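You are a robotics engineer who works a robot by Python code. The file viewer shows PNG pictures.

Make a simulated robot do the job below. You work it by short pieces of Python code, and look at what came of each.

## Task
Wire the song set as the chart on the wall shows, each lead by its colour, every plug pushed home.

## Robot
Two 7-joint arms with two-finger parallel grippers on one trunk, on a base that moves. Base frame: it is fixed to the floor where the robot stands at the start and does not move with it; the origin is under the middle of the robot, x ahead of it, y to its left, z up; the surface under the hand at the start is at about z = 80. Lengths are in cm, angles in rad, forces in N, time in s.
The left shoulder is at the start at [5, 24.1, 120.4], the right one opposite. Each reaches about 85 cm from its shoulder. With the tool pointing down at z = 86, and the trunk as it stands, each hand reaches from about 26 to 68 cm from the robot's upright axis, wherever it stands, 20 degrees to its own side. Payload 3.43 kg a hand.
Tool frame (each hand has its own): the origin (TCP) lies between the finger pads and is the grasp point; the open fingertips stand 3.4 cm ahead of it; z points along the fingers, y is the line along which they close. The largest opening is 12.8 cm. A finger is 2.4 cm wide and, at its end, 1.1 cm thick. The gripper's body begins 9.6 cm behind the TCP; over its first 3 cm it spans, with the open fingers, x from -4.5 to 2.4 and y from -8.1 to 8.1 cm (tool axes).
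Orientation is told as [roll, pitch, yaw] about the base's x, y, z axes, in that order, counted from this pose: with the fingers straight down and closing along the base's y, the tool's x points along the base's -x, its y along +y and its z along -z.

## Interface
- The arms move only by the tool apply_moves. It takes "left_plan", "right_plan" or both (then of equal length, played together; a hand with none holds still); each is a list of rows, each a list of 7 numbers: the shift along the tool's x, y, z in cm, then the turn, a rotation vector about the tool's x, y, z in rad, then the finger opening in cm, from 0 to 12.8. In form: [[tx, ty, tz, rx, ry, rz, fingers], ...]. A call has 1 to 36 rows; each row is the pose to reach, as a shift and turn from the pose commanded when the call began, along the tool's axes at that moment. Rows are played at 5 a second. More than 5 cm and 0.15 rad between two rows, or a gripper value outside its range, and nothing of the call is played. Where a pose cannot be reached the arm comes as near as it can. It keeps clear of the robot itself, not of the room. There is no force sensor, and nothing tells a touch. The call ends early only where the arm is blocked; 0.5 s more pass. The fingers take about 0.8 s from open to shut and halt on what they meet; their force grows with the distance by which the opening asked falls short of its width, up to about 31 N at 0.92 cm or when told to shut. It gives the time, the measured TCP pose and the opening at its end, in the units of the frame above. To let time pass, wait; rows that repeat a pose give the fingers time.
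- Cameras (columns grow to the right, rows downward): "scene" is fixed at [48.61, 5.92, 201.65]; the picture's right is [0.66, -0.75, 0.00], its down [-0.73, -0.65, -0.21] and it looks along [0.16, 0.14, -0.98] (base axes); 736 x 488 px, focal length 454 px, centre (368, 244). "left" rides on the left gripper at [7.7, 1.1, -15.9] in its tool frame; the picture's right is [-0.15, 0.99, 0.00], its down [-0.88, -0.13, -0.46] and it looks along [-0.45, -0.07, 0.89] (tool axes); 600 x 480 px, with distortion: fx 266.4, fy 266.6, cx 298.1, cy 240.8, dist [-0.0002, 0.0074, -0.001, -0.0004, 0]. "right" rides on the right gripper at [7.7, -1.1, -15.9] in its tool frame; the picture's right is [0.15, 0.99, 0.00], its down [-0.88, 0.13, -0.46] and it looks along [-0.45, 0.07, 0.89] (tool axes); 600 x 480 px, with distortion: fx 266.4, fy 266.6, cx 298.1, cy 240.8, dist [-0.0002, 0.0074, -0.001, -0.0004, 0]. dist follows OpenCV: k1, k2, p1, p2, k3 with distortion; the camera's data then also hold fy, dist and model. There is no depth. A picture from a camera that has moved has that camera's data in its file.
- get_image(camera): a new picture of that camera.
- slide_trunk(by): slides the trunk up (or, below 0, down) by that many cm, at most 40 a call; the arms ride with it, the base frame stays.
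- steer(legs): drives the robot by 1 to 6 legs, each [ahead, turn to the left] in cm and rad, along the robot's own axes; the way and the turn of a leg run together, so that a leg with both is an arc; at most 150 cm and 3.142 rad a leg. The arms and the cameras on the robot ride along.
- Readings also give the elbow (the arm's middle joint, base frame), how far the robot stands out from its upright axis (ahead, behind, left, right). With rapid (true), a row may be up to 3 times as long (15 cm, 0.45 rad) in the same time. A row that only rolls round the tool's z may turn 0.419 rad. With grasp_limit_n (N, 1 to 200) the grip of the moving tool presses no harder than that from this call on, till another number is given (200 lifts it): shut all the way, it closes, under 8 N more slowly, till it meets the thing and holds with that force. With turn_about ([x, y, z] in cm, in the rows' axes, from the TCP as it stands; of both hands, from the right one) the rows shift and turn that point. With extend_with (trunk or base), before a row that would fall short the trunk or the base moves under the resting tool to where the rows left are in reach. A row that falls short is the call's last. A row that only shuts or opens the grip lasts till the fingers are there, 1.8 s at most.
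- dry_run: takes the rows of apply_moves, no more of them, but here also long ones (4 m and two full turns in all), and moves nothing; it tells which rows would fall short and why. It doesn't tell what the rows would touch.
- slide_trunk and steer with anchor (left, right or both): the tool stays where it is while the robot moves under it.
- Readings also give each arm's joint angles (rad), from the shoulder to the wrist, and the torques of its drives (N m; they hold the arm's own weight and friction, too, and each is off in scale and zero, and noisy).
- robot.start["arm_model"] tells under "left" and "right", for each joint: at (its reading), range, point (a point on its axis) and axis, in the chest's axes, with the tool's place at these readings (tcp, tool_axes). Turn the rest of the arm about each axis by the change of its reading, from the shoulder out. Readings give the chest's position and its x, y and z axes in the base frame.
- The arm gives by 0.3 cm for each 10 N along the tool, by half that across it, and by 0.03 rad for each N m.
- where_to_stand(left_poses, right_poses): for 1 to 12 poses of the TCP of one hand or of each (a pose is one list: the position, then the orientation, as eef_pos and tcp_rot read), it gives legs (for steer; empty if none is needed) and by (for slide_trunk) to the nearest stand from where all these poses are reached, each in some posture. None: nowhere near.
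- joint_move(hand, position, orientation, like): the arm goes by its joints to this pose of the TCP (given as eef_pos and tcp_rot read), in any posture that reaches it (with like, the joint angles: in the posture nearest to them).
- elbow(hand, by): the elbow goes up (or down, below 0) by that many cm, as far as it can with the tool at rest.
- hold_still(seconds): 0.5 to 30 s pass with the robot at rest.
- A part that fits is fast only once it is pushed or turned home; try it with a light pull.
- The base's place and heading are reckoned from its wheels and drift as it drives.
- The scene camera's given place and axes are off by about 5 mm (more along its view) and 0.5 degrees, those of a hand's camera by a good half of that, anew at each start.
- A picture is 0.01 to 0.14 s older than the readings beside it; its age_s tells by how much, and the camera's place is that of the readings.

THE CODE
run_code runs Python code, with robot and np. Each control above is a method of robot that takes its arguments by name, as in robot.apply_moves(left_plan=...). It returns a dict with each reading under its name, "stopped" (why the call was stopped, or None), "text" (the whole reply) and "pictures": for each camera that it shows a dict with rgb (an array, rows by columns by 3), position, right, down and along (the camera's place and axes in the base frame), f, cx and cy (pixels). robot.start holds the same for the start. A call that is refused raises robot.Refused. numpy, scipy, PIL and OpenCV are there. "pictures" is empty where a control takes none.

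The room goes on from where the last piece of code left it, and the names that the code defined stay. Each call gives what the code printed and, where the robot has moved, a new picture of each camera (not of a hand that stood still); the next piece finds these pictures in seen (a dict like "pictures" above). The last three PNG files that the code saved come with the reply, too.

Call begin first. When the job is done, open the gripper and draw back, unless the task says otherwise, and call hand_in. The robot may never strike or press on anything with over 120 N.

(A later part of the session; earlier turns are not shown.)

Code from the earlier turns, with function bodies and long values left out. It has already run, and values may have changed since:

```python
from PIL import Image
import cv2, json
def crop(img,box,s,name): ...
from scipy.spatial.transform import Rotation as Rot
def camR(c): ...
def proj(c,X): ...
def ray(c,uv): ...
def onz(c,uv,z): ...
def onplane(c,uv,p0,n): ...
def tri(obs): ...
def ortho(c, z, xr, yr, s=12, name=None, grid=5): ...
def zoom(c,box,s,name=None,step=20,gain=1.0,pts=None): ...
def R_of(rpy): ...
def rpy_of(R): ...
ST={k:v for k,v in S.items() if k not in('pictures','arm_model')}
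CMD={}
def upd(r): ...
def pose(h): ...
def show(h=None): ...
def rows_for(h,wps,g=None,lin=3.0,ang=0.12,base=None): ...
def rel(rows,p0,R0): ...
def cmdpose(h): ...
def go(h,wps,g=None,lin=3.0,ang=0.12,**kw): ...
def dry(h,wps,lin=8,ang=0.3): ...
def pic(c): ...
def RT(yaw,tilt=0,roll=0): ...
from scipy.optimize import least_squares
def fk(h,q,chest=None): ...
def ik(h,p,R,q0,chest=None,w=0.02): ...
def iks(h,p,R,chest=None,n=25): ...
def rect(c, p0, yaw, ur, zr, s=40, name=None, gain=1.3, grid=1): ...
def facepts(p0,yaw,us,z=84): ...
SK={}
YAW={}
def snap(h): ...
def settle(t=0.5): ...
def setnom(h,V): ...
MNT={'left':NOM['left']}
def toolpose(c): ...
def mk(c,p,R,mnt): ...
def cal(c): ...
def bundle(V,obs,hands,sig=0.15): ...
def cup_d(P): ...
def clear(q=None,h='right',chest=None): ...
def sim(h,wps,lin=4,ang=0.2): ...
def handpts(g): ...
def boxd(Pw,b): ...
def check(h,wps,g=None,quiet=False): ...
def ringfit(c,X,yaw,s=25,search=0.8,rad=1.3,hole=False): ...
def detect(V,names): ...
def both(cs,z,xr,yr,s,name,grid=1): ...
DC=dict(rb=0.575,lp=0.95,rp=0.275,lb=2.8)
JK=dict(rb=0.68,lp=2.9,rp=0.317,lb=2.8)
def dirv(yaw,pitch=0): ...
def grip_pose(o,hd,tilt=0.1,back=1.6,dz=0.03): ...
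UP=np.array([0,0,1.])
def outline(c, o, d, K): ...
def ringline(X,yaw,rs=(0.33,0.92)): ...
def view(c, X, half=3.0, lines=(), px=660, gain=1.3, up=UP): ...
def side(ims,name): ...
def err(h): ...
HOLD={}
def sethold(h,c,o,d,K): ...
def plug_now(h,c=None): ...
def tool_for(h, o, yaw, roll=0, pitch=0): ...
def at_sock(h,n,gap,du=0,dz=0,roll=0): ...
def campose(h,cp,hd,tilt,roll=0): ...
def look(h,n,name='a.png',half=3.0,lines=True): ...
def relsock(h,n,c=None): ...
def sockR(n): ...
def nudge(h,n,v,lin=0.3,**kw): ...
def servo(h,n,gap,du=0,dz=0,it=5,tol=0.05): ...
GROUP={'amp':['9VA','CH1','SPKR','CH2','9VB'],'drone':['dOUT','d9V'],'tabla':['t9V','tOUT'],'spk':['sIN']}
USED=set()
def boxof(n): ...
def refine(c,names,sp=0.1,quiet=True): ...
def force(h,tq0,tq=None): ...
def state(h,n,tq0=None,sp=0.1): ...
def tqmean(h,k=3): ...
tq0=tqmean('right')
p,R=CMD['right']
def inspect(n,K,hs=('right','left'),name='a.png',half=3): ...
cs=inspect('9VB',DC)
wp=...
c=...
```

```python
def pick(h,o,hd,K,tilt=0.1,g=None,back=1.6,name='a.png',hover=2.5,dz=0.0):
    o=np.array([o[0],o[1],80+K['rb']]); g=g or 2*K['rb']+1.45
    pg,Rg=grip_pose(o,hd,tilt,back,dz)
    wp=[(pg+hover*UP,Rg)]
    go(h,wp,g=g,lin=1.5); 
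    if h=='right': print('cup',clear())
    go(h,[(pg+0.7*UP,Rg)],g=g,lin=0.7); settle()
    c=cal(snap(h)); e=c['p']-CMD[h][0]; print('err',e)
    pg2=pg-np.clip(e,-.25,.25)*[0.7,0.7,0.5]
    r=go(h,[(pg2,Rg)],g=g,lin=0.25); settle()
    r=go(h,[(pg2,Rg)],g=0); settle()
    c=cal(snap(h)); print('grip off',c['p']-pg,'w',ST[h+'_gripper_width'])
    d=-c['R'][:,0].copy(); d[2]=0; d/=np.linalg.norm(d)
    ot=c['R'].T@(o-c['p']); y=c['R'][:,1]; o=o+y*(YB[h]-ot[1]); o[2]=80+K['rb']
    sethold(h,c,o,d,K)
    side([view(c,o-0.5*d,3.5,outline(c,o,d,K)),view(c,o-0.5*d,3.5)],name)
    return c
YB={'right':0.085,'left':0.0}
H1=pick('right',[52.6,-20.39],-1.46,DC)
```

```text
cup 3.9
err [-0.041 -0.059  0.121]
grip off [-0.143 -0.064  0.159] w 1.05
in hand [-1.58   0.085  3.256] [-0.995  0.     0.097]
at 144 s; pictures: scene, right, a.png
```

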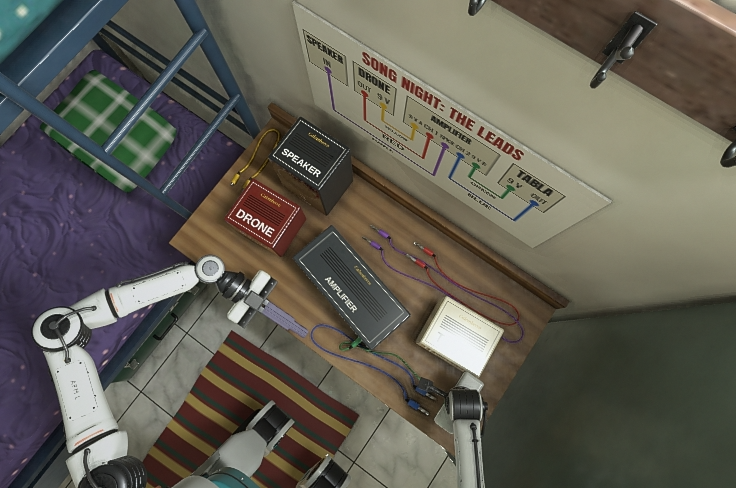

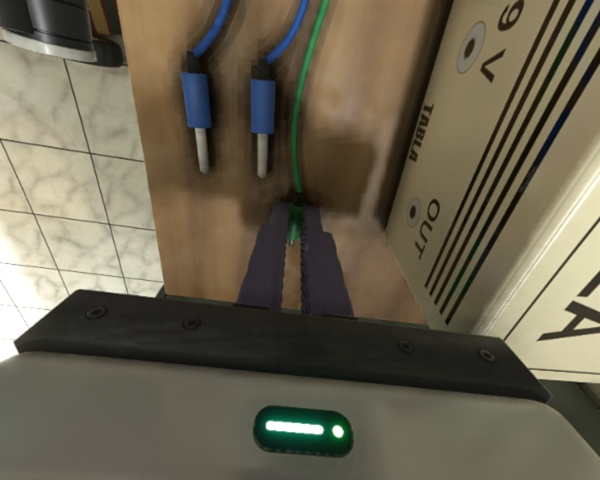

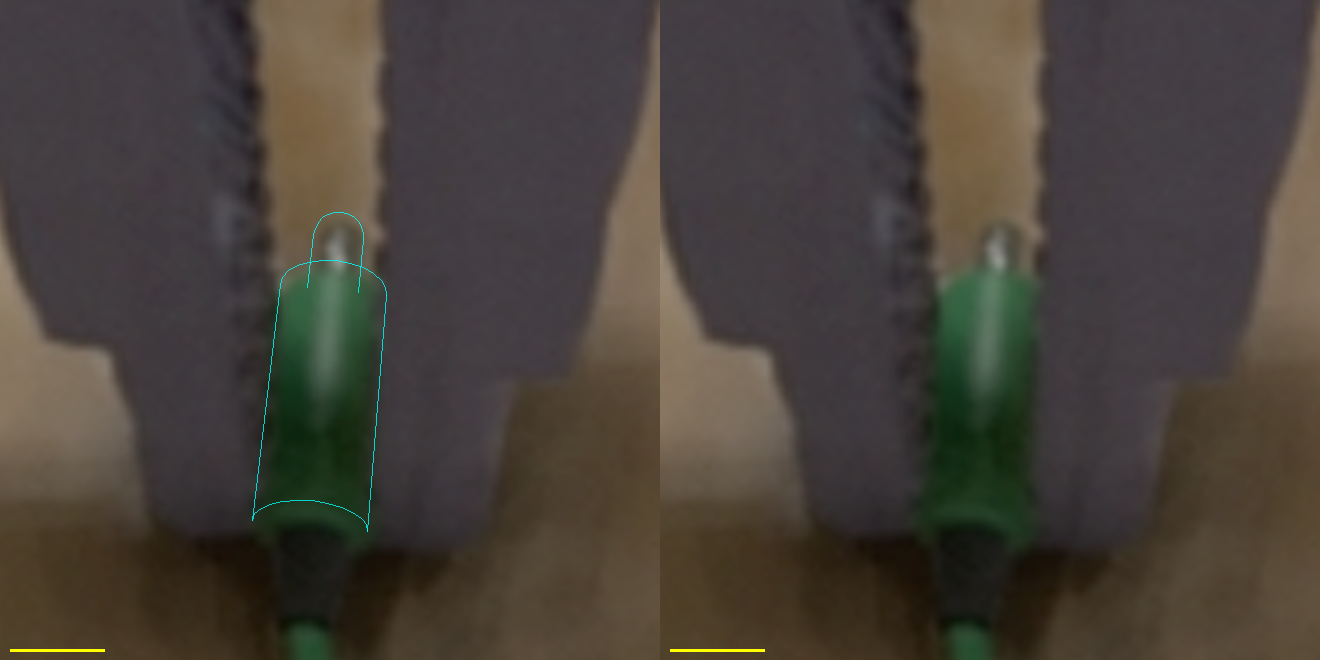

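```python
HOLD['right']['o']=HOLD['right']['o']-0.12*HOLD['right']['d']
p,R=CMD['right']
wp=[(p+4.5*UP,R),([52,-12,88],RT(-0.7,0.1)),at_sock('right','t9V',2.0)]
sim('right',wp)
if check('right',wp[1:])>1.0 or True:
    go('right',wp[:1],lin=1); go('right',wp[1:],lin=1.5); settle(); print(clear())
    state('right','t9V')
    c=cal(snap('right')); po,pd=plug_now('right',c)
    side([view(c,po+pd,3.5,outline(c,po,pd,DC)+ringline(SK['t9V'],YAW['t9V'])),view(c,po+pd,3.5)],'a.png')
```

```text
sim: cupboard clearance 4.1 err 0.0 end q [ 1.715  0.224 -1.883  1.121  1.76  -1.308  0.686] elbow [ 29.421 -29.107 115.613]
near: {'tabla': (1.21, [52.4, -17.8, 83.9]), 'table': (0.4, [52.4, -17.8, 83.9])}
5.2
cmd [-2. -0.  0.] read [-1.97 -0.06  0.18] vis(1) [-1.98 -0.13  0.2 ] ang [-0.006  0.002] w 1.05
at 149 s; pictures: scene, right, a.png
```

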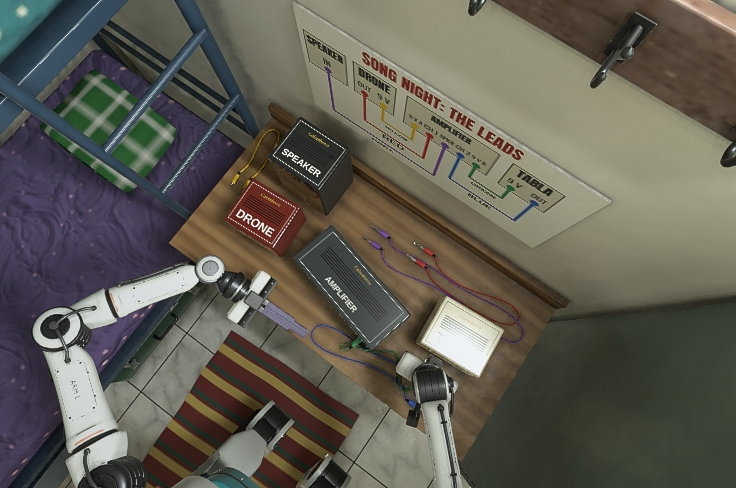

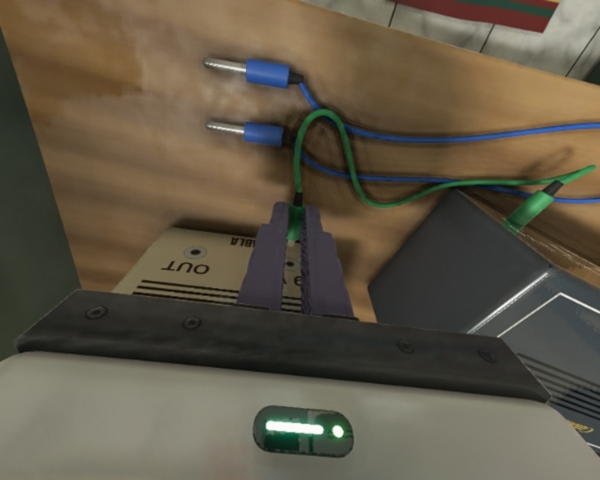

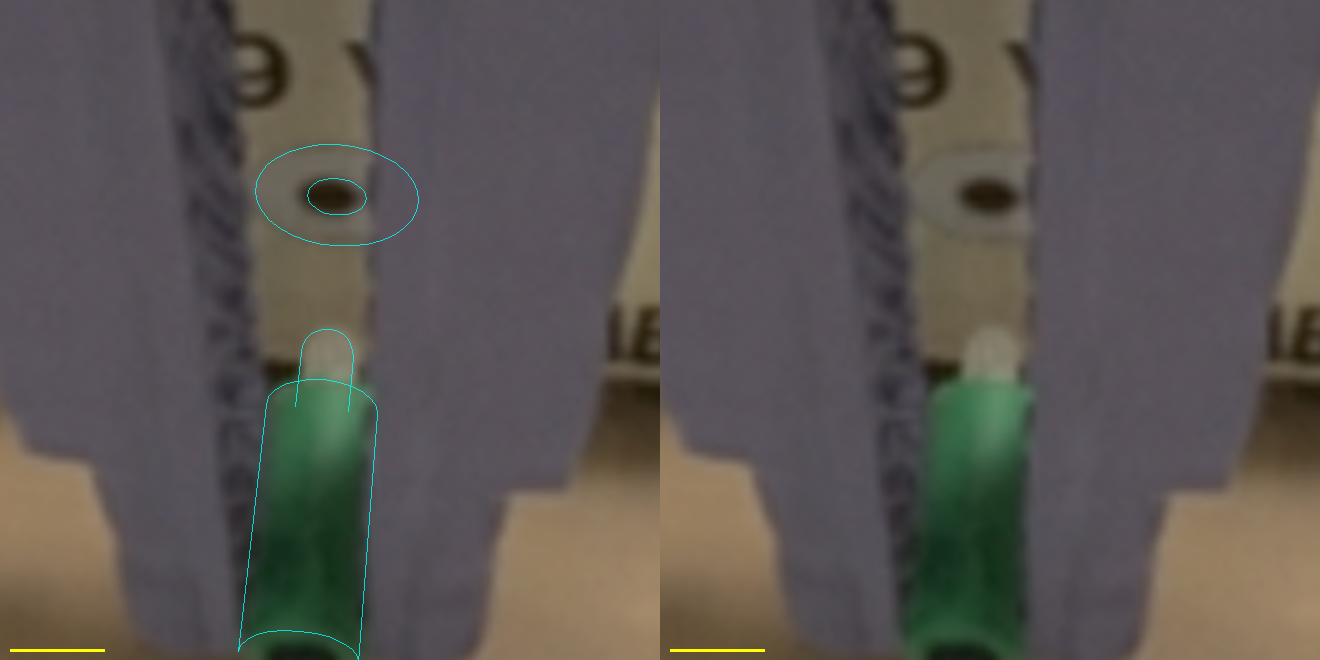

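```python
def servo(h,n,gap,du=0,dz=0,it=5,tol=0.05):
    for i in range(it):
        e,_,_=state(h,n)
        d=np.array([-gap,du,dz])-e
        if abs(d[0])<0.12 and np.abs(d[1:]).max()<tol: return True
        d[1:]*=0.7
        nudge(h,n,d,lin=0.5); settle()
    e,_,_=state(h,n); return np.abs((np.array([-gap,du,dz])-e)[1:]).max()<0.09
def peek(h,n,name='a.png'):
    c=cal(snap(h)); cr,k=refine(c,[m for m in GROUP[boxof(n)] if m!=n],0.3); po,pd=plug_now(h,cr); K=HOLD[h]['K']
    side([view(cr,po,3.5,outline(cr,po,pd,K)+ringline(SK[n],YAW[n]),gain=1.5),view(cr,po,3.5,gain=1.5)],name)
ok=servo('right','t9V',0.3)
if ok:
    tq0=tqmean('right')
    for i in range(8):
        nudge('right','t9V',[0.22,0,0],lin=0.11); settle(); er,e,ec=state('right','t9V',tq0)
        if ec[0]-er[0]>0.75 or e[0]>1.1: break
peek('right','t9V')
```

```text
cmd [-2. -0.  0.] read [-1.97 -0.06  0.18] vis(1) [-1.98 -0.13  0.2 ] ang [-0.006  0.002] w 1.05
cmd [-0.32  0.09 -0.14] read [-0.42 -0.03 -0.01] vis(1) [-0.43 -0.07 -0.  ] ang [-0.006  0.002] w 1.05
cmd [-0.19  0.14 -0.14] read [-0.27 -0.05 -0.  ] vis(1) [-0.3  -0.09 -0.  ] ang [-0.006  0.001] w 1.05
cmd [-0.19  0.2  -0.13] read [-0.2   0.04  0.1 ] vis(1) [-0.26  0.05  0.06] ang [-0.007  0.002] w 1.05
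cmd [-0.23  0.17 -0.18] read [-0.32  0.05 -0.04] vis(1) [-0.35 -0.01 -0.03] ang [-0.007  0.002] w 1.05
cmd [-0.01  0.17 -0.18] read [-0.13  0.02 -0.02] vis(1) [-0.14 -0.   -0.01] ang [-0.006  0.002] w 1.05 F [ 0.1 -0.3  0.1]
cmd [ 0.21  0.17 -0.18] read [ 0.16  0.02 -0.04] vis(1) [ 0.14  0.03 -0.05] ang [-0.005 -0.   ] w 1.05 F [ 1.1 -1.5  0.7]
cmd [ 0.43  0.17 -0.18] read [0.29 0.06 0.03] vis(1) [0.27 0.06 0.02] ang [-0.008 -0.002] w 1.05 F [ 2.6 -0.   1.7]
cmd [ 0.65  0.17 -0.18] read [0.5  0.03 0.  ] vis(1) [ 0.42  0.04 -0.05] ang [-0.007 -0.004] w 1.05 F [4.  0.4 1.8]
cmd [ 0.87  0.17 -0.18] read [ 0.47 -0.01  0.  ] vis(1) [ 0.5   0.06 -0.01] ang [-0.006 -0.008] w 1.05 F [ 6.3 -0.5  1.5]
cmd [ 1.09  0.17 -0.18] read [ 0.82  0.05 -0.01] vis(1) [ 0.78  0.04 -0.03] ang [-0.006 -0.008] w 1.05 F [ 5.9 -1.2  1.4]
cmd [ 1.31  0.17 -0.18] read [ 0.95  0.06 -0.05] vis(1) [ 0.97  0.04 -0.03] ang [-0.006 -0.009] w 1.05 F [ 6.  -0.3  1. ]
cmd [ 1.53  0.17 -0.18] read [ 1.03  0.05 -0.  ] vis(1) [ 1.    0.05 -0.02] ang [-0.005 -0.012] w 1.05 F [8.7 0.2 0.7]
at 165 s; pictures: scene, right, a.png
```

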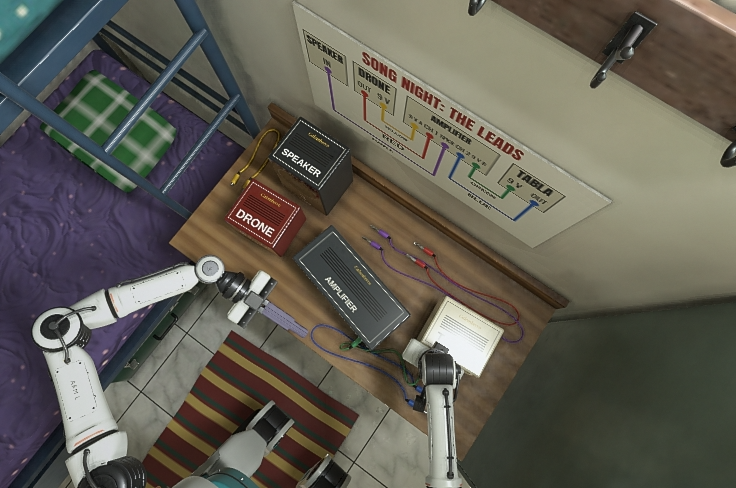

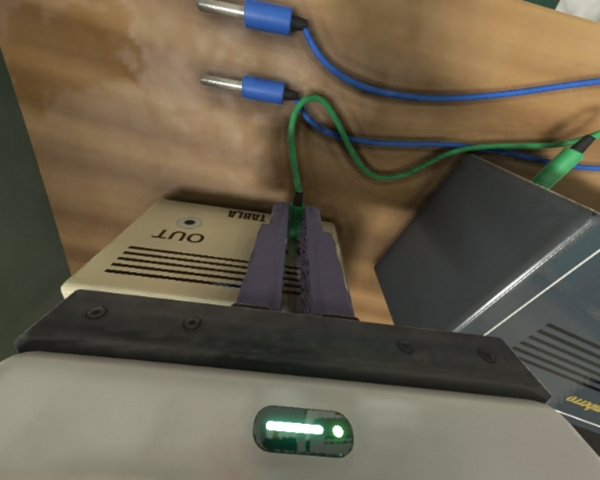

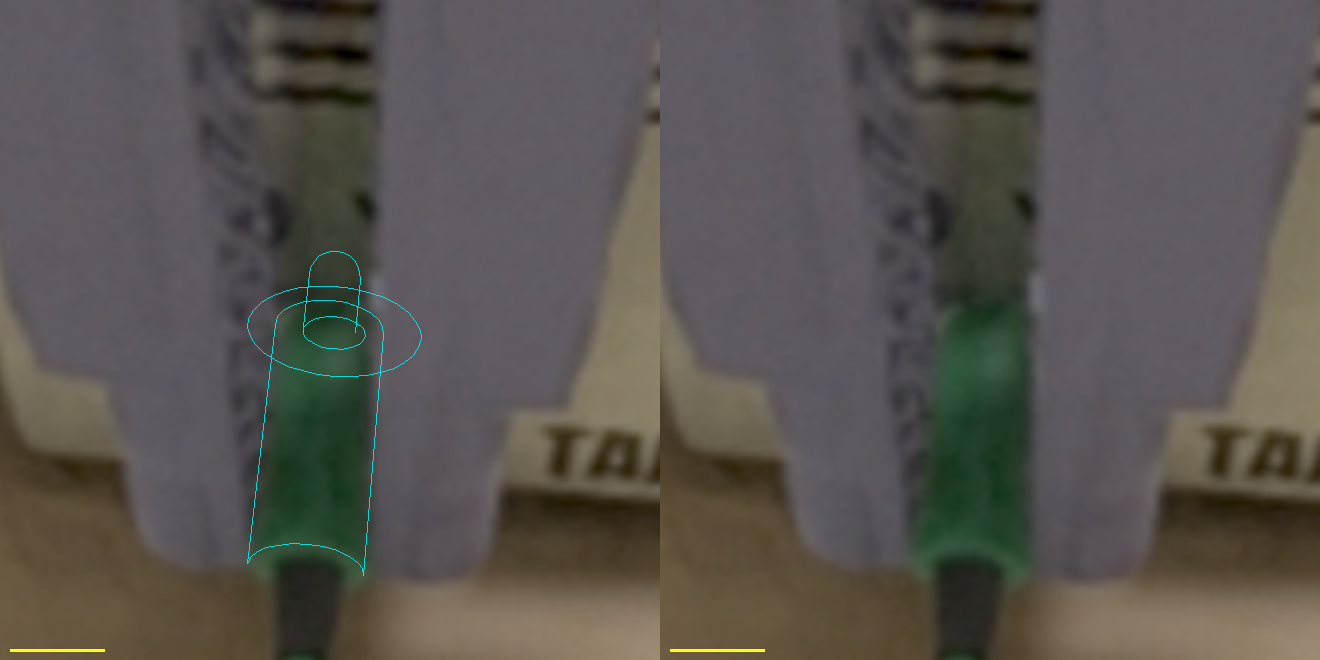

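```python
for i in range(3):
    nudge('right','t9V',[0.18,0,0],lin=0.1); settle(); er,e,ec=state('right','t9V',tq0)
    if e[0]>1.2: break
def relax(h,n,tq0,pull=0.25):
    er,e,ec=state(h,n,tq0)
    nudge(h,n,[e[0]-ec[0],0,0],lin=0.2); settle(); state(h,n,tq0)
    nudge(h,n,[-pull,0,0],lin=0.1); settle(); print('pull',end=' '); state(h,n,tq0)
    nudge(h,n,[pull+0.2,0,0],lin=0.1); settle(); state(h,n,tq0)
def letgo(h,n,g=None):
    p,R=CMD[h]; g=g or 2*HOLD[h]['K']['rb']+1.45
    go(h,[(p,R)],g=g); settle()
    go(h,[(p-0.6*dirv(YAW[n])+0.8*UP,R),(p-0.8*dirv(YAW[n])+4*UP,R)],lin=1); settle(); USED.add(n)
relax('right','t9V',tq0)
```

```text
cmd [ 1.71  0.17 -0.18] read [1.14 0.19 0.01] vis(1) [1.05 0.06 0.01] ang [-0.004 -0.014] w 1.05 F [ 9.9 -1.   0.4]
cmd [ 1.89  0.17 -0.18] read [ 1.24  0.28 -0.  ] vis(1) [1.15 0.06 0.03] ang [-0.004 -0.016] w 1.05 F [10.9 -3.2  0.2]
cmd [ 1.89  0.17 -0.18] read [ 1.24  0.28 -0.  ] vis(1) [1.15 0.06 0.03] ang [-0.004 -0.016] w 1.05 F [10.9 -3.2  0.2]
cmd [ 1.24  0.17 -0.18] read [ 1.27  0.27 -0.01] vis(1) [1.15 0.04 0.  ] ang [-0.001  0.003] w 1.05 F [-1.6 -4.4  2.7]
pull cmd [ 0.99  0.17 -0.18] read [ 1.22  0.25 -0.05] vis(1) [ 1.1   0.03 -0.04] ang [-0.004  0.007] w 1.05 F [-4.  -3.   2.7]
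cmd [ 1.44  0.17 -0.18] read [ 1.18  0.19 -0.02] vis(1) [ 1.08  0.04 -0.02] ang [-0.003 -0.006] w 1.05 F [ 5.2 -2.8  0.3]
at 172 s; pictures: scene
```

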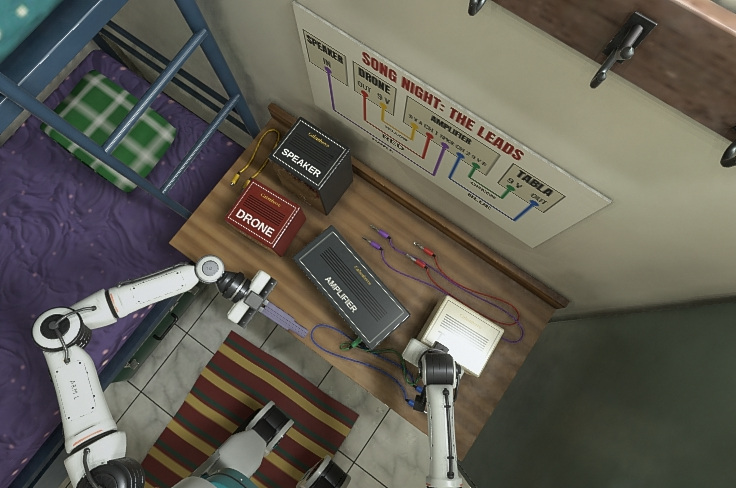

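```python
letgo('right','t9V')
cs=inspect('t9V',DC,('right',))
T=[cs[0]['raw']]
wp=[([50,-11,89],RT(0.18,0.25),8),([47,-13,88],RT(-0.3,0.25),8),([45,-11,88],RT(-1.4,0.1),8)]
check('right',wp); sim('right',wp)
for w in wp:
    go('right',[w]); settle(); T.append(snap('right'))
print(clear())
c=cal(T[-1]); ortho(c,80.68,(41,53),(-19,-5),70,'b.png',1)
c=cal(T[1]); side([view(c,SK['t9V']-1.2*dirv(.18),3,gain=1.2),view(cal(T[2]),SK['t9V']-1.2*dirv(.18),3,gain=1.2)],'c.png')
```

```text
near: {'tabla': (1.61, [54.2, -7.9, 90.5])}
sim: cupboard clearance 4.4 err 0.0 end q [ 1.772  0.355 -1.893  1.458  1.727 -1.424  2.459] elbow [ 28.247 -33.117 117.731]
4.6
at 181 s; pictures: scene, right, a.png, b.png, c.png
```

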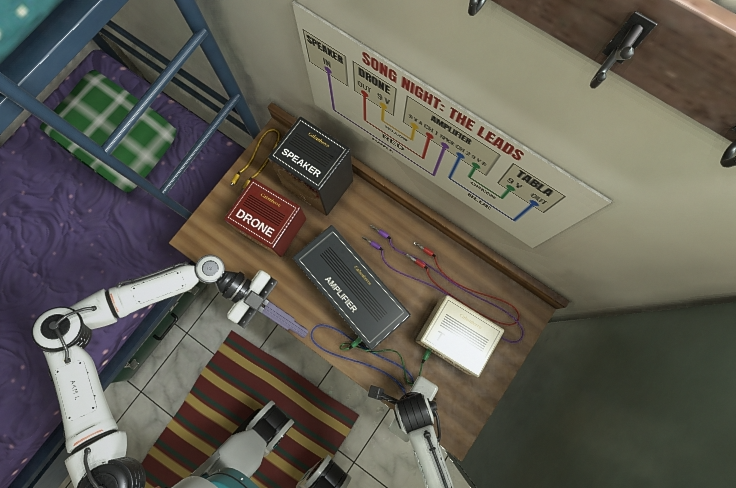

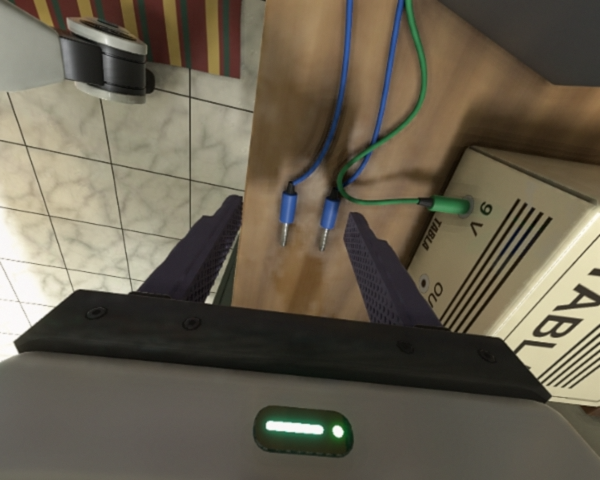

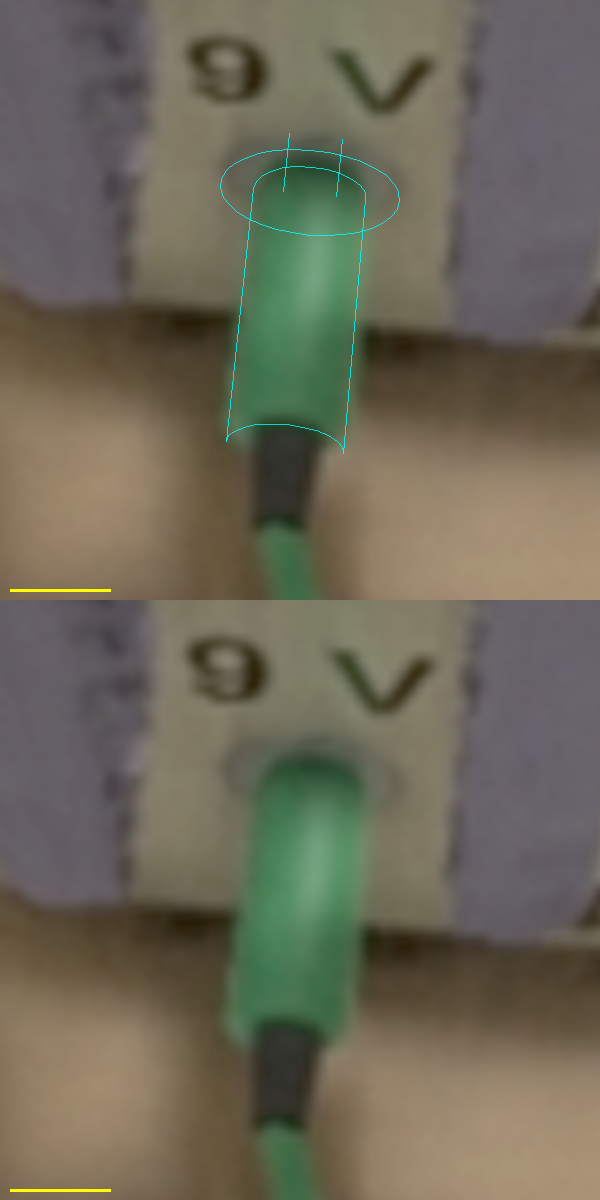

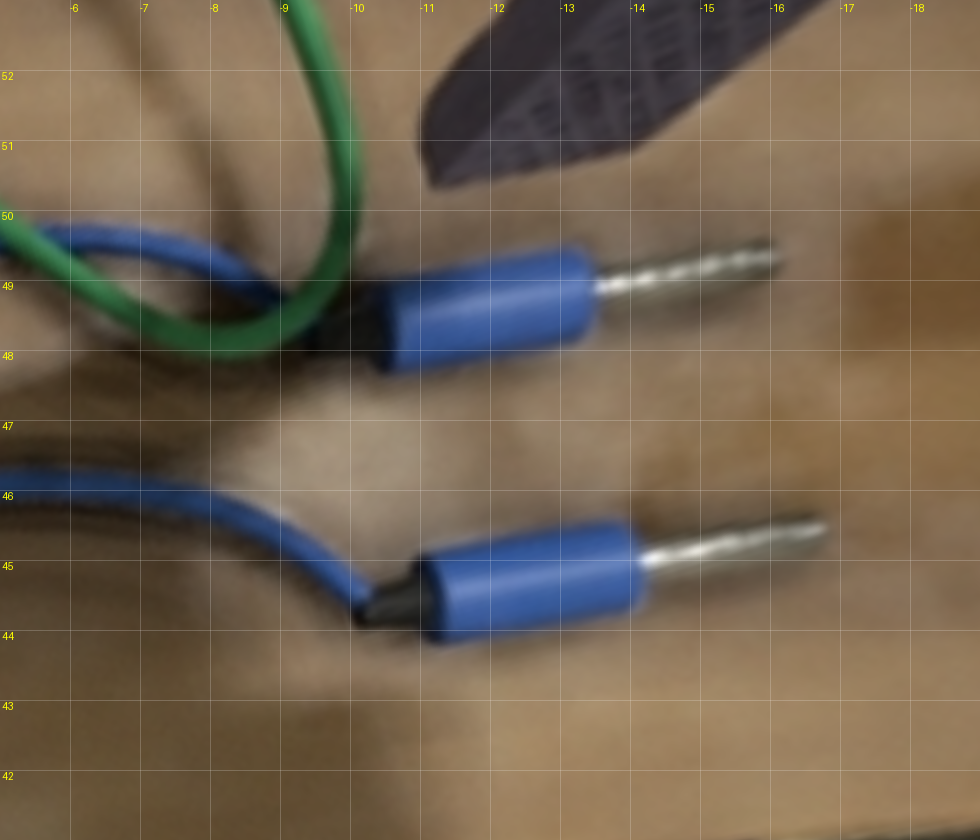

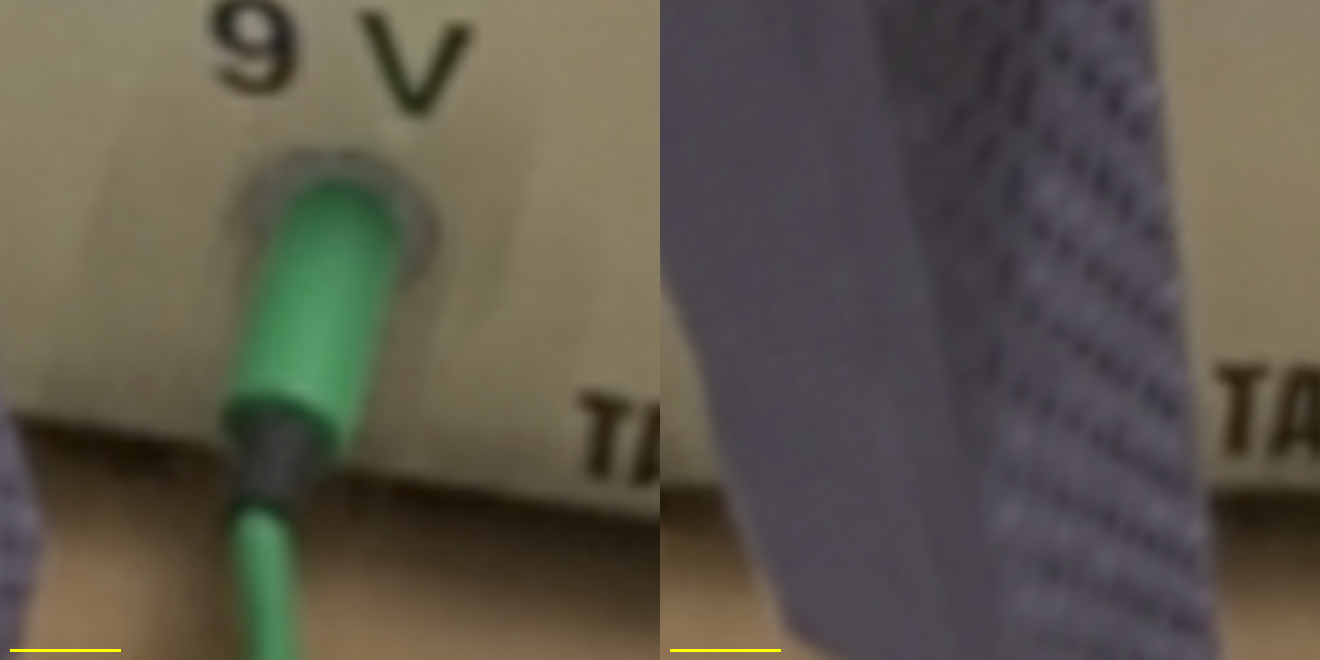

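```python
def locate(V,n,z=83.94,search=0.8):
    ob=[]
    for c in V:
        cc=cal(c); f=ringfit(cc,SK[n],YAW[n],hole=n[0]=='t',search=search)
        if f and f['q']<0.08 and f['m']>0.9: ob.append((cc,f['uv']))
    if not ob: print(n,'not seen'); return None
    pts=np.array([onz(c,uv,z) for c,uv in ob])
    print(n,'old',SK[n],'on z:',pts.mean(0),'sd',pts.std(0),len(ob), 'tri',tri(ob)[0] if len(ob)>1 else None)
    return pts.mean(0)
X=locate(T,'tOUT'); 
c=cal(T[1]); rect(c,(SK['t9V']+SK['tOUT'])/2+[.1,0,0],0.165,(-10,10),(78,94),40,'b.png')
SK['tOUT']=X; YAW['tOUT']=YAW['t9V']=0.165
hd=np.arctan2(-(16.17-9.45),49.3-48.2); print(hd)
o=np.array([49.3,-16.17,0])-2.9*dirv(hd); print(o)
H2=pick('right',o,hd,JK,g=2.7)
```

```text
tOUT old [ 58.685 -14.704  83.946] on z: [ 58.831 -14.538  83.94 ] sd [0.06  0.014 0.   ] 2 tri [ 58.684 -14.503  84.094]
-1.4085447924092978
[ 48.832 -13.308   0.   ]
cup 4.5
err [-0.016 -0.145  0.074]
grip off [-0.076 -0.008  0.225] w 1.24
in hand [-1.639  0.085  3.223] [-0.995 -0.     0.097]
at 187 s; pictures: scene, right, b.png, a.png
```

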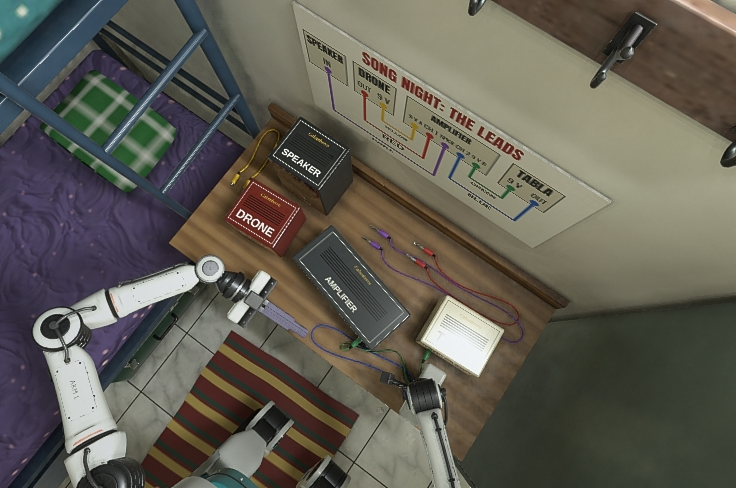

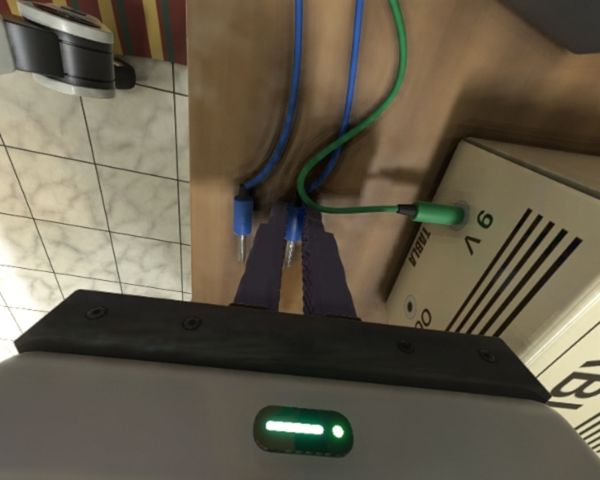

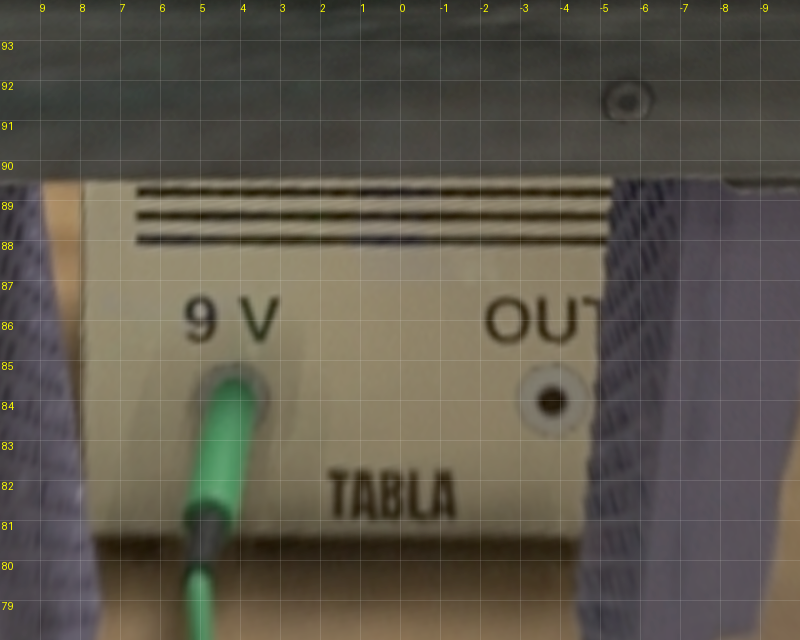

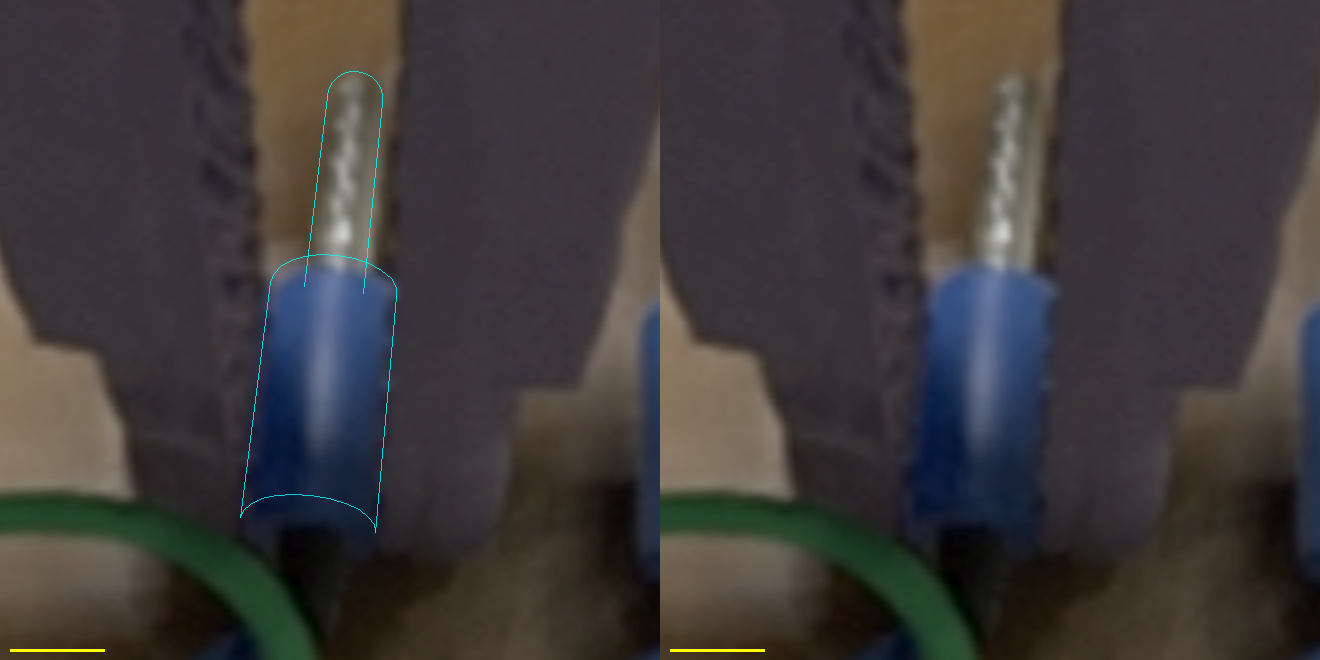

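```python
JK['lp']=3.0
HOLD['right']['o']=np.array([-1.52,0.1,3.15])
p,R=CMD['right']
wp=[(p+0.7*UP+1.0*dirv(hd),R),(p+3.5*UP+3*dirv(hd),R),([50.5,-16.5,87.3],RT(-0.6,0.1)),at_sock('right','tOUT',1.5)]
sim('right',wp); check('right',wp[1:])
go('right',wp[:2],lin=0.7); go('right',wp[2:],lin=1.5); settle(); print(clear())
state('right','tOUT')
c=cal(snap('right')); po,pd=plug_now('right',c)
side([view(c,po+2*pd,3.5,outline(c,po,pd,JK)+ringline(SK['tOUT'],YAW['tOUT'])),view(c,po+2*pd,3.5)],'a.png')
```

```text
sim: cupboard clearance 3.1 err 0.0 end q [ 1.698  0.43  -1.857  1.241  1.701 -1.312  0.624] elbow [ 27.884 -35.382 115.426]
near: {'tabla': (2.07, [48.7, -12.0, 84.3]), 'table': (0.84, [48.7, -12.0, 84.3])}
3.0
cmd [-1.5  0.   0. ] read [-1.43 -0.19  0.21] vis(0) [-1.43 -0.19  0.21] ang [-0.009  0.001] w 1.24
at 192 s; pictures: scene, right, a.png
```

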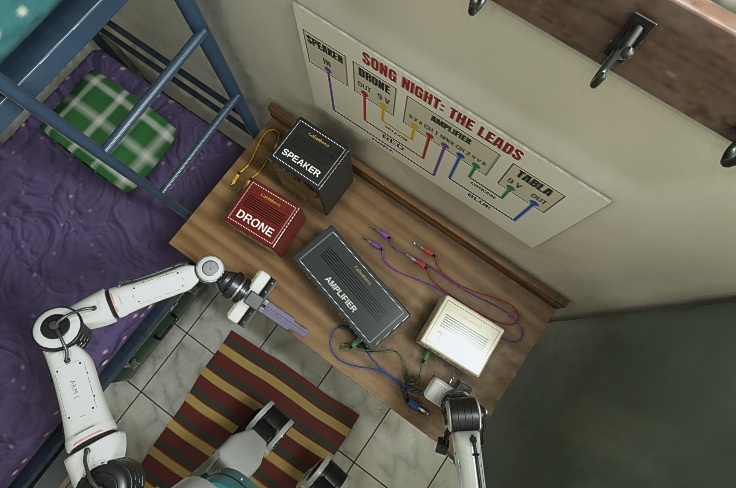

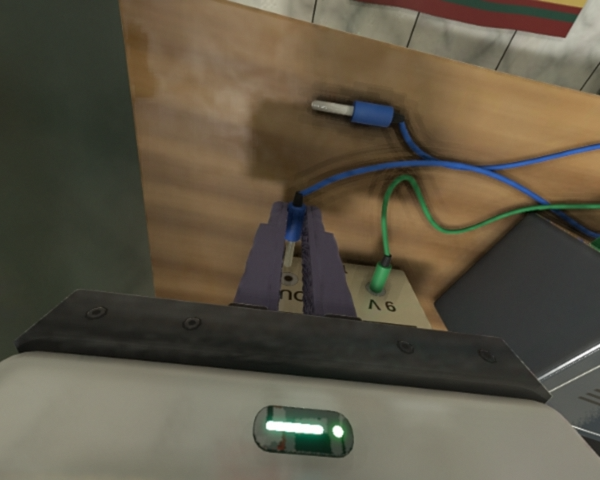

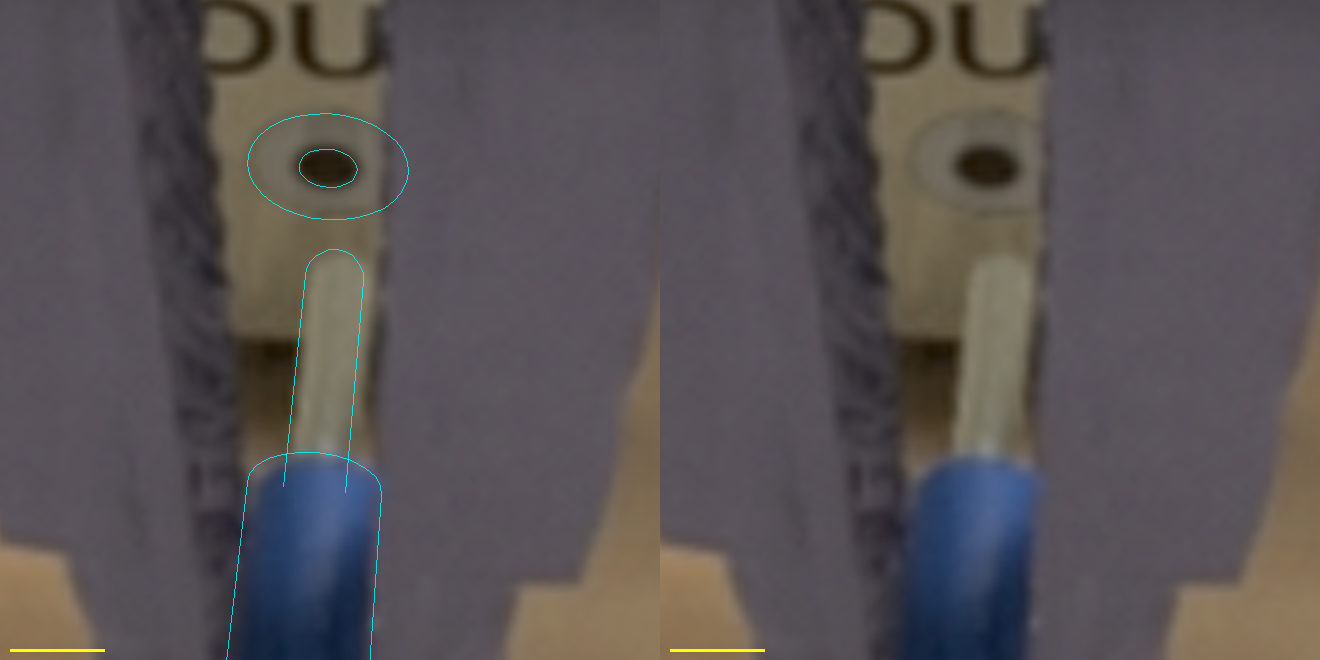

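```python
HOLD['right']['o'][1]=0.04
LAB={}
def fpatch(c,X,yaw,hu,hz,s=20):
    t=np.array([-np.sin(yaw),np.cos(yaw),0]); g=c['rgb'].astype(np.float32).mean(2)
    Z,U=np.meshgrid(np.arange(-int(hz*s),int(hz*s)+1)/s,np.arange(-int(hu*s),int(hu*s)+1)/s,indexing='ij')
    uv=proj(c,X+U[...,None]*t+Z[...,None]*UP).astype(np.float32)
    return cv2.remap(g,uv[...,0],uv[...,1],cv2.INTER_CUBIC)
def addlab(name,box,c,X,yaw,hu=1.4,hz=0.8): LAB[name]=dict(box=box,X=np.array(X),yaw=yaw,hu=hu,hz=hz,T=fpatch(c,np.array(X),yaw,hu,hz))
def labfit(c,l,se=1.0,s=20):
    im=fpatch(c,l['X'],l['yaw'],l['hu']+se,l['hz']+1.8*se); m=cv2.matchTemplate(im,l['T'],cv2.TM_CCOEFF_NORMED)
    j,i=np.unravel_index(m.argmax(),m.shape)
    if m.max()<0.8 or not(0<j<m.shape[0]-1 and 0<i<m.shape[1]-1): return None
    sp=lambda a,b,c_:0.5*(a-c_)/(a-2*b+c_)
    di=i+sp(m[j,i-1],m[j,i],m[j,i+1])-(m.shape[1]-1)/2; dj=j+sp(m[j-1,i],m[j,i],m[j+1,i])-(m.shape[0]-1)/2
    t=np.array([-np.sin(l['yaw']),np.cos(l['yaw']),0])
    return proj(c,l['X']+t*di/s+UP*dj/s)
def refine(c,names,sp=0.1,quiet=True,box=None):
    ob=[]
    for n in names:
        if n in USED or n not in SK: continue
        f=ringfit(c,SK[n],YAW[n],hole=n[0]=='t',search=0.7)
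        if f and f['q']<0.075 and f['m']>0.92: ob.append((SK[n],f['uv']))
    box=box or (boxof(names[0]) if names else None)
    for l in LAB.values():
        if l['box']==box:
            uv=labfit(c,l)
            if uv is not None: ob.append((l['X'],uv))
    if not ob: return c,0
    def g(x): return mk(c,c['p']+x[:3],c['R']@Rot.from_rotvec(x[3:]).as_matrix(),MNT[c['hand']])
    def f(x):
        cc=g(x); return np.r_[np.ravel([(proj(cc,X)-uv)/0.15 for X,uv in ob]),x/([sp,sp,0.06]+[.0012]*3)]
    s=least_squares(f,np.zeros(6))
    cc=g(s.x); cc['shift']=s.x[:3]
    return cc,len(ob)
def state(h,n,tq0=None,sp=0.15):
    c=cal(snap(h)); cr,k=refine(c,[m for m in GROUP[boxof(n)] if m!=n],sp,box=boxof(n))
    e,a=relsock(h,n,c); er,_=relsock(h,n,cr)
    pc,Rc=CMD[h]; ec,_=relsock(h,n,dict(p=pc,R=Rc))
    s='cmd %s read %s vis(%d) %s ang %s w %.2f'%(ec.round(2),e.round(2),k,er.round(2),a,ST[h+'_gripper_width'])
    if tq0 is not None: s+=' F %s'%(sockR(n).T@force(h,tq0)).round(1)
    print(s); return er,e,ec
addlab('t9','tabla',c,SK['tOUT']+sockR('tOUT')@[0,8,2.0],YAW['tOUT'])
ok=servo('right','tOUT',0.3)
if ok:
    tq0=tqmean('right')
    for i in range(12):
        nudge('right','tOUT',[0.25,0,0],lin=0.125); settle(); er,e,ec=state('right','tOUT',tq0)
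        if ec[0]-er[0]>0.7 or e[0]-er[0]>0.3: break
peek('right','tOUT')
```

```text
cmd [-1.5  -0.06  0.  ] read [-1.43 -0.25  0.21] vis(1) [-1.43 -0.25  0.21] ang [-0.009  0.001] w 1.24
cmd [-0.37  0.11 -0.15] read [-0.3 -0.   0. ] vis(1) [-0.3  -0.07 -0.  ] ang [-0.004  0.   ] w 1.24
cmd [-0.37  0.16 -0.15] read [-0.48 -0.01  0.03] vis(1) [-0.38 -0.02  0.04] ang [-0.004  0.001] w 1.24
cmd [-0.12  0.16 -0.15] read [-0.16  0.07 -0.  ] vis(1) [-0.05  0.08  0.01] ang [-0.003  0.001] w 1.24 F [-0.2  0.  -0.2]
cmd [ 0.13  0.16 -0.15] read [ 0.13 -0.03  0.01] vis(1) [ 0.19 -0.05  0.02] ang [-0.004  0.001] w 1.24 F [-0.1 -0.   0.2]
cmd [ 0.38  0.16 -0.15] read [0.22 0.03 0.05] vis(1) [0.32 0.   0.06] ang [-0.003  0.001] w 1.24 F [-0.  -0.1 -0.6]
cmd [ 0.63  0.16 -0.15] read [0.6  0.13 0.01] vis(1) [0.63 0.07 0.  ] ang [-0.005 -0.   ] w 1.24 F [0.  0.2 0.3]
cmd [ 0.88  0.16 -0.15] read [0.77 0.08 0.03] vis(1) [0.87 0.04 0.04] ang [-0.004 -0.001] w 1.24 F [-0.4 -0.1  0.7]
cmd [ 1.13  0.16 -0.15] read [1.06 0.11 0.07] vis(1) [1.09 0.02 0.07] ang [-0.003 -0.   ] w 1.24 F [ 1.3 -0.5  0.2]
cmd [ 1.38  0.16 -0.15] read [1.22 0.05 0.13] vis(1) [ 1.17 -0.01  0.11] ang [-0.003 -0.003] w 1.24 F [ 3.3 -0.1 -0.5]
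cmd [ 1.63  0.16 -0.15] read [1.5  0.13 0.08] vis(1) [1.53 0.01 0.07] ang [-0.003 -0.002] w 1.24 F [ 2.6 -0.2 -0.9]
cmd [ 1.88  0.16 -0.15] read [1.75 0.08 0.14] vis(1) [ 1.74 -0.02  0.13] ang [-0.002 -0.001] w 1.24 F [ 2.3 -0.7 -0.8]
cmd [ 2.13  0.16 -0.15] read [1.84 0.03 0.09] vis(1) [1.85 0.   0.09] ang [-0.001 -0.006] w 1.24 F [ 5.3 -1.1 -0.8]
cmd [ 2.38  0.16 -0.15] read [1.94 0.02 0.07] vis(1) [1.94 0.01 0.07] ang [ 0.001 -0.008] w 1.24 F [ 7.6 -1.9 -1.4]
cmd [ 2.63  0.16 -0.15] read [ 2.19 -0.07  0.15] vis(1) [ 2.06 -0.01  0.14] ang [-0.004 -0.01 ] w 1.24 F [ 9.2  0.6 -1.4]
at 210 s; pictures: scene, right, a.png
```

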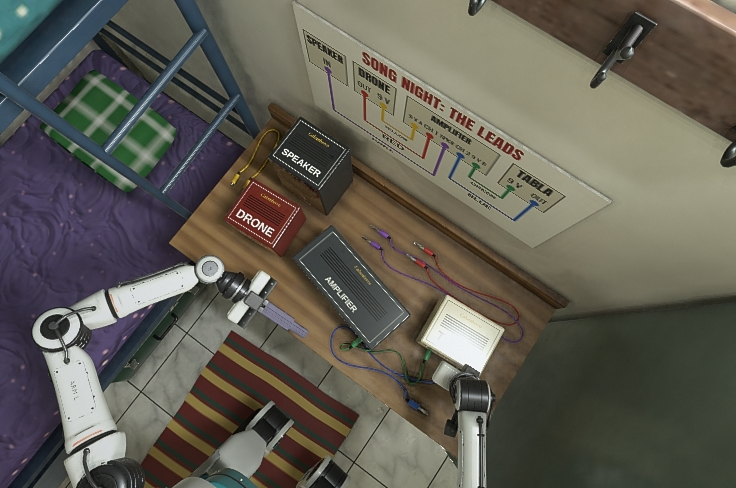

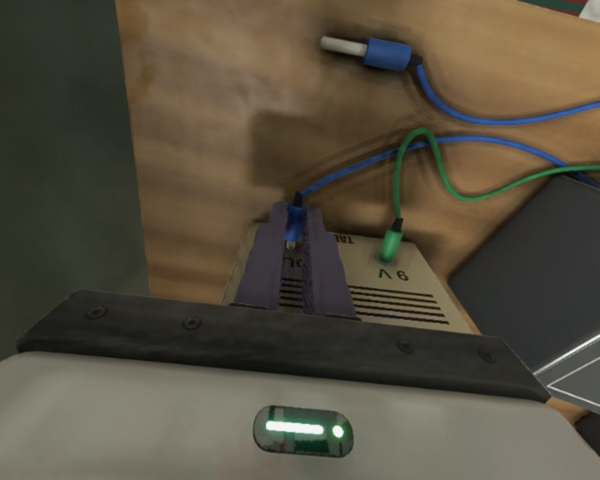

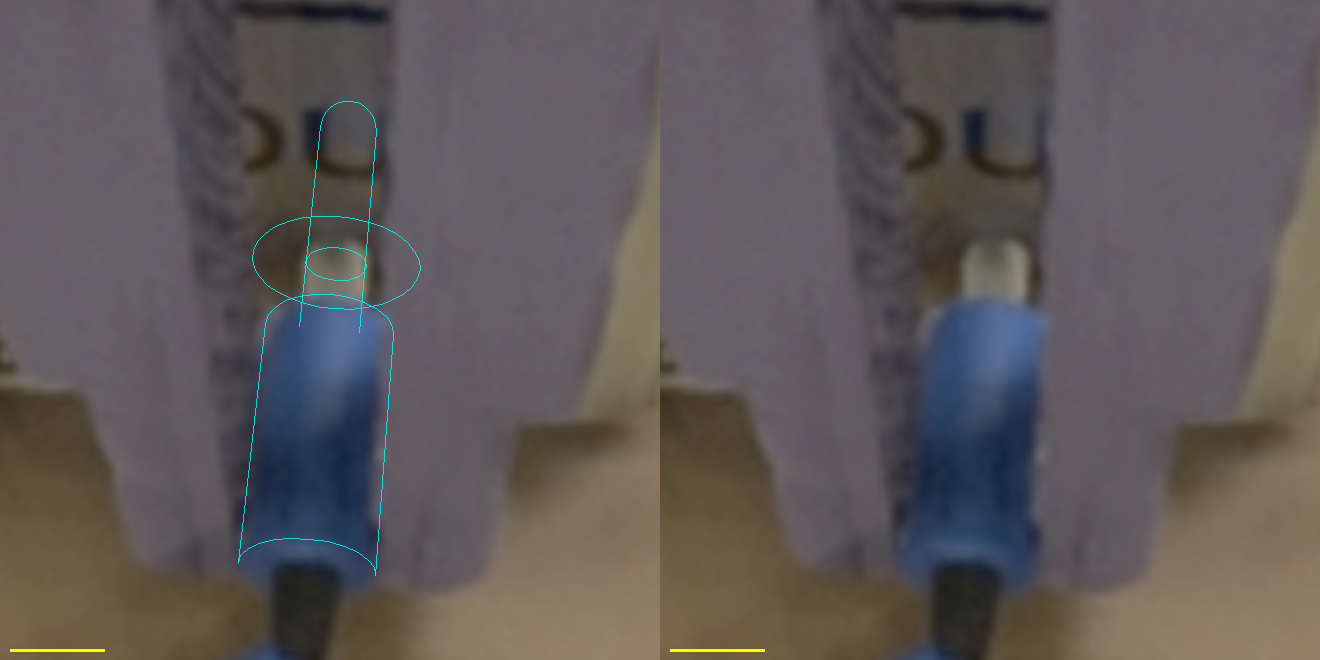

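```python
for i in range(3):
    nudge('right','tOUT',[0.25,0,0],lin=0.125); settle(); er,e,ec=state('right','tOUT',tq0)
    if e[0]-er[0]>0.4: break
peek('right','tOUT')
```

```text
cmd [ 2.88  0.16 -0.15] read [ 2.44 -0.13  0.01] vis(1) [2.3  0.09 0.01] ang [-0.001 -0.01 ] w 1.24 F [ 9.2  1.1 -1.2]
cmd [ 3.13  0.16 -0.15] read [ 2.52 -0.15  0.01] vis(1) [2.3  0.08 0.01] ang [-0.001 -0.015] w 1.24 F [13.1  1.1 -1.4]
cmd [ 3.38  0.16 -0.15] read [ 2.88 -0.24 -0.01] vis(1) [ 2.45  0.11 -0.03] ang [-0.003 -0.011] w 1.24 F [ 8.9  2.6 -0.7]
at 214 s; pictures: scene, right, a.png
```

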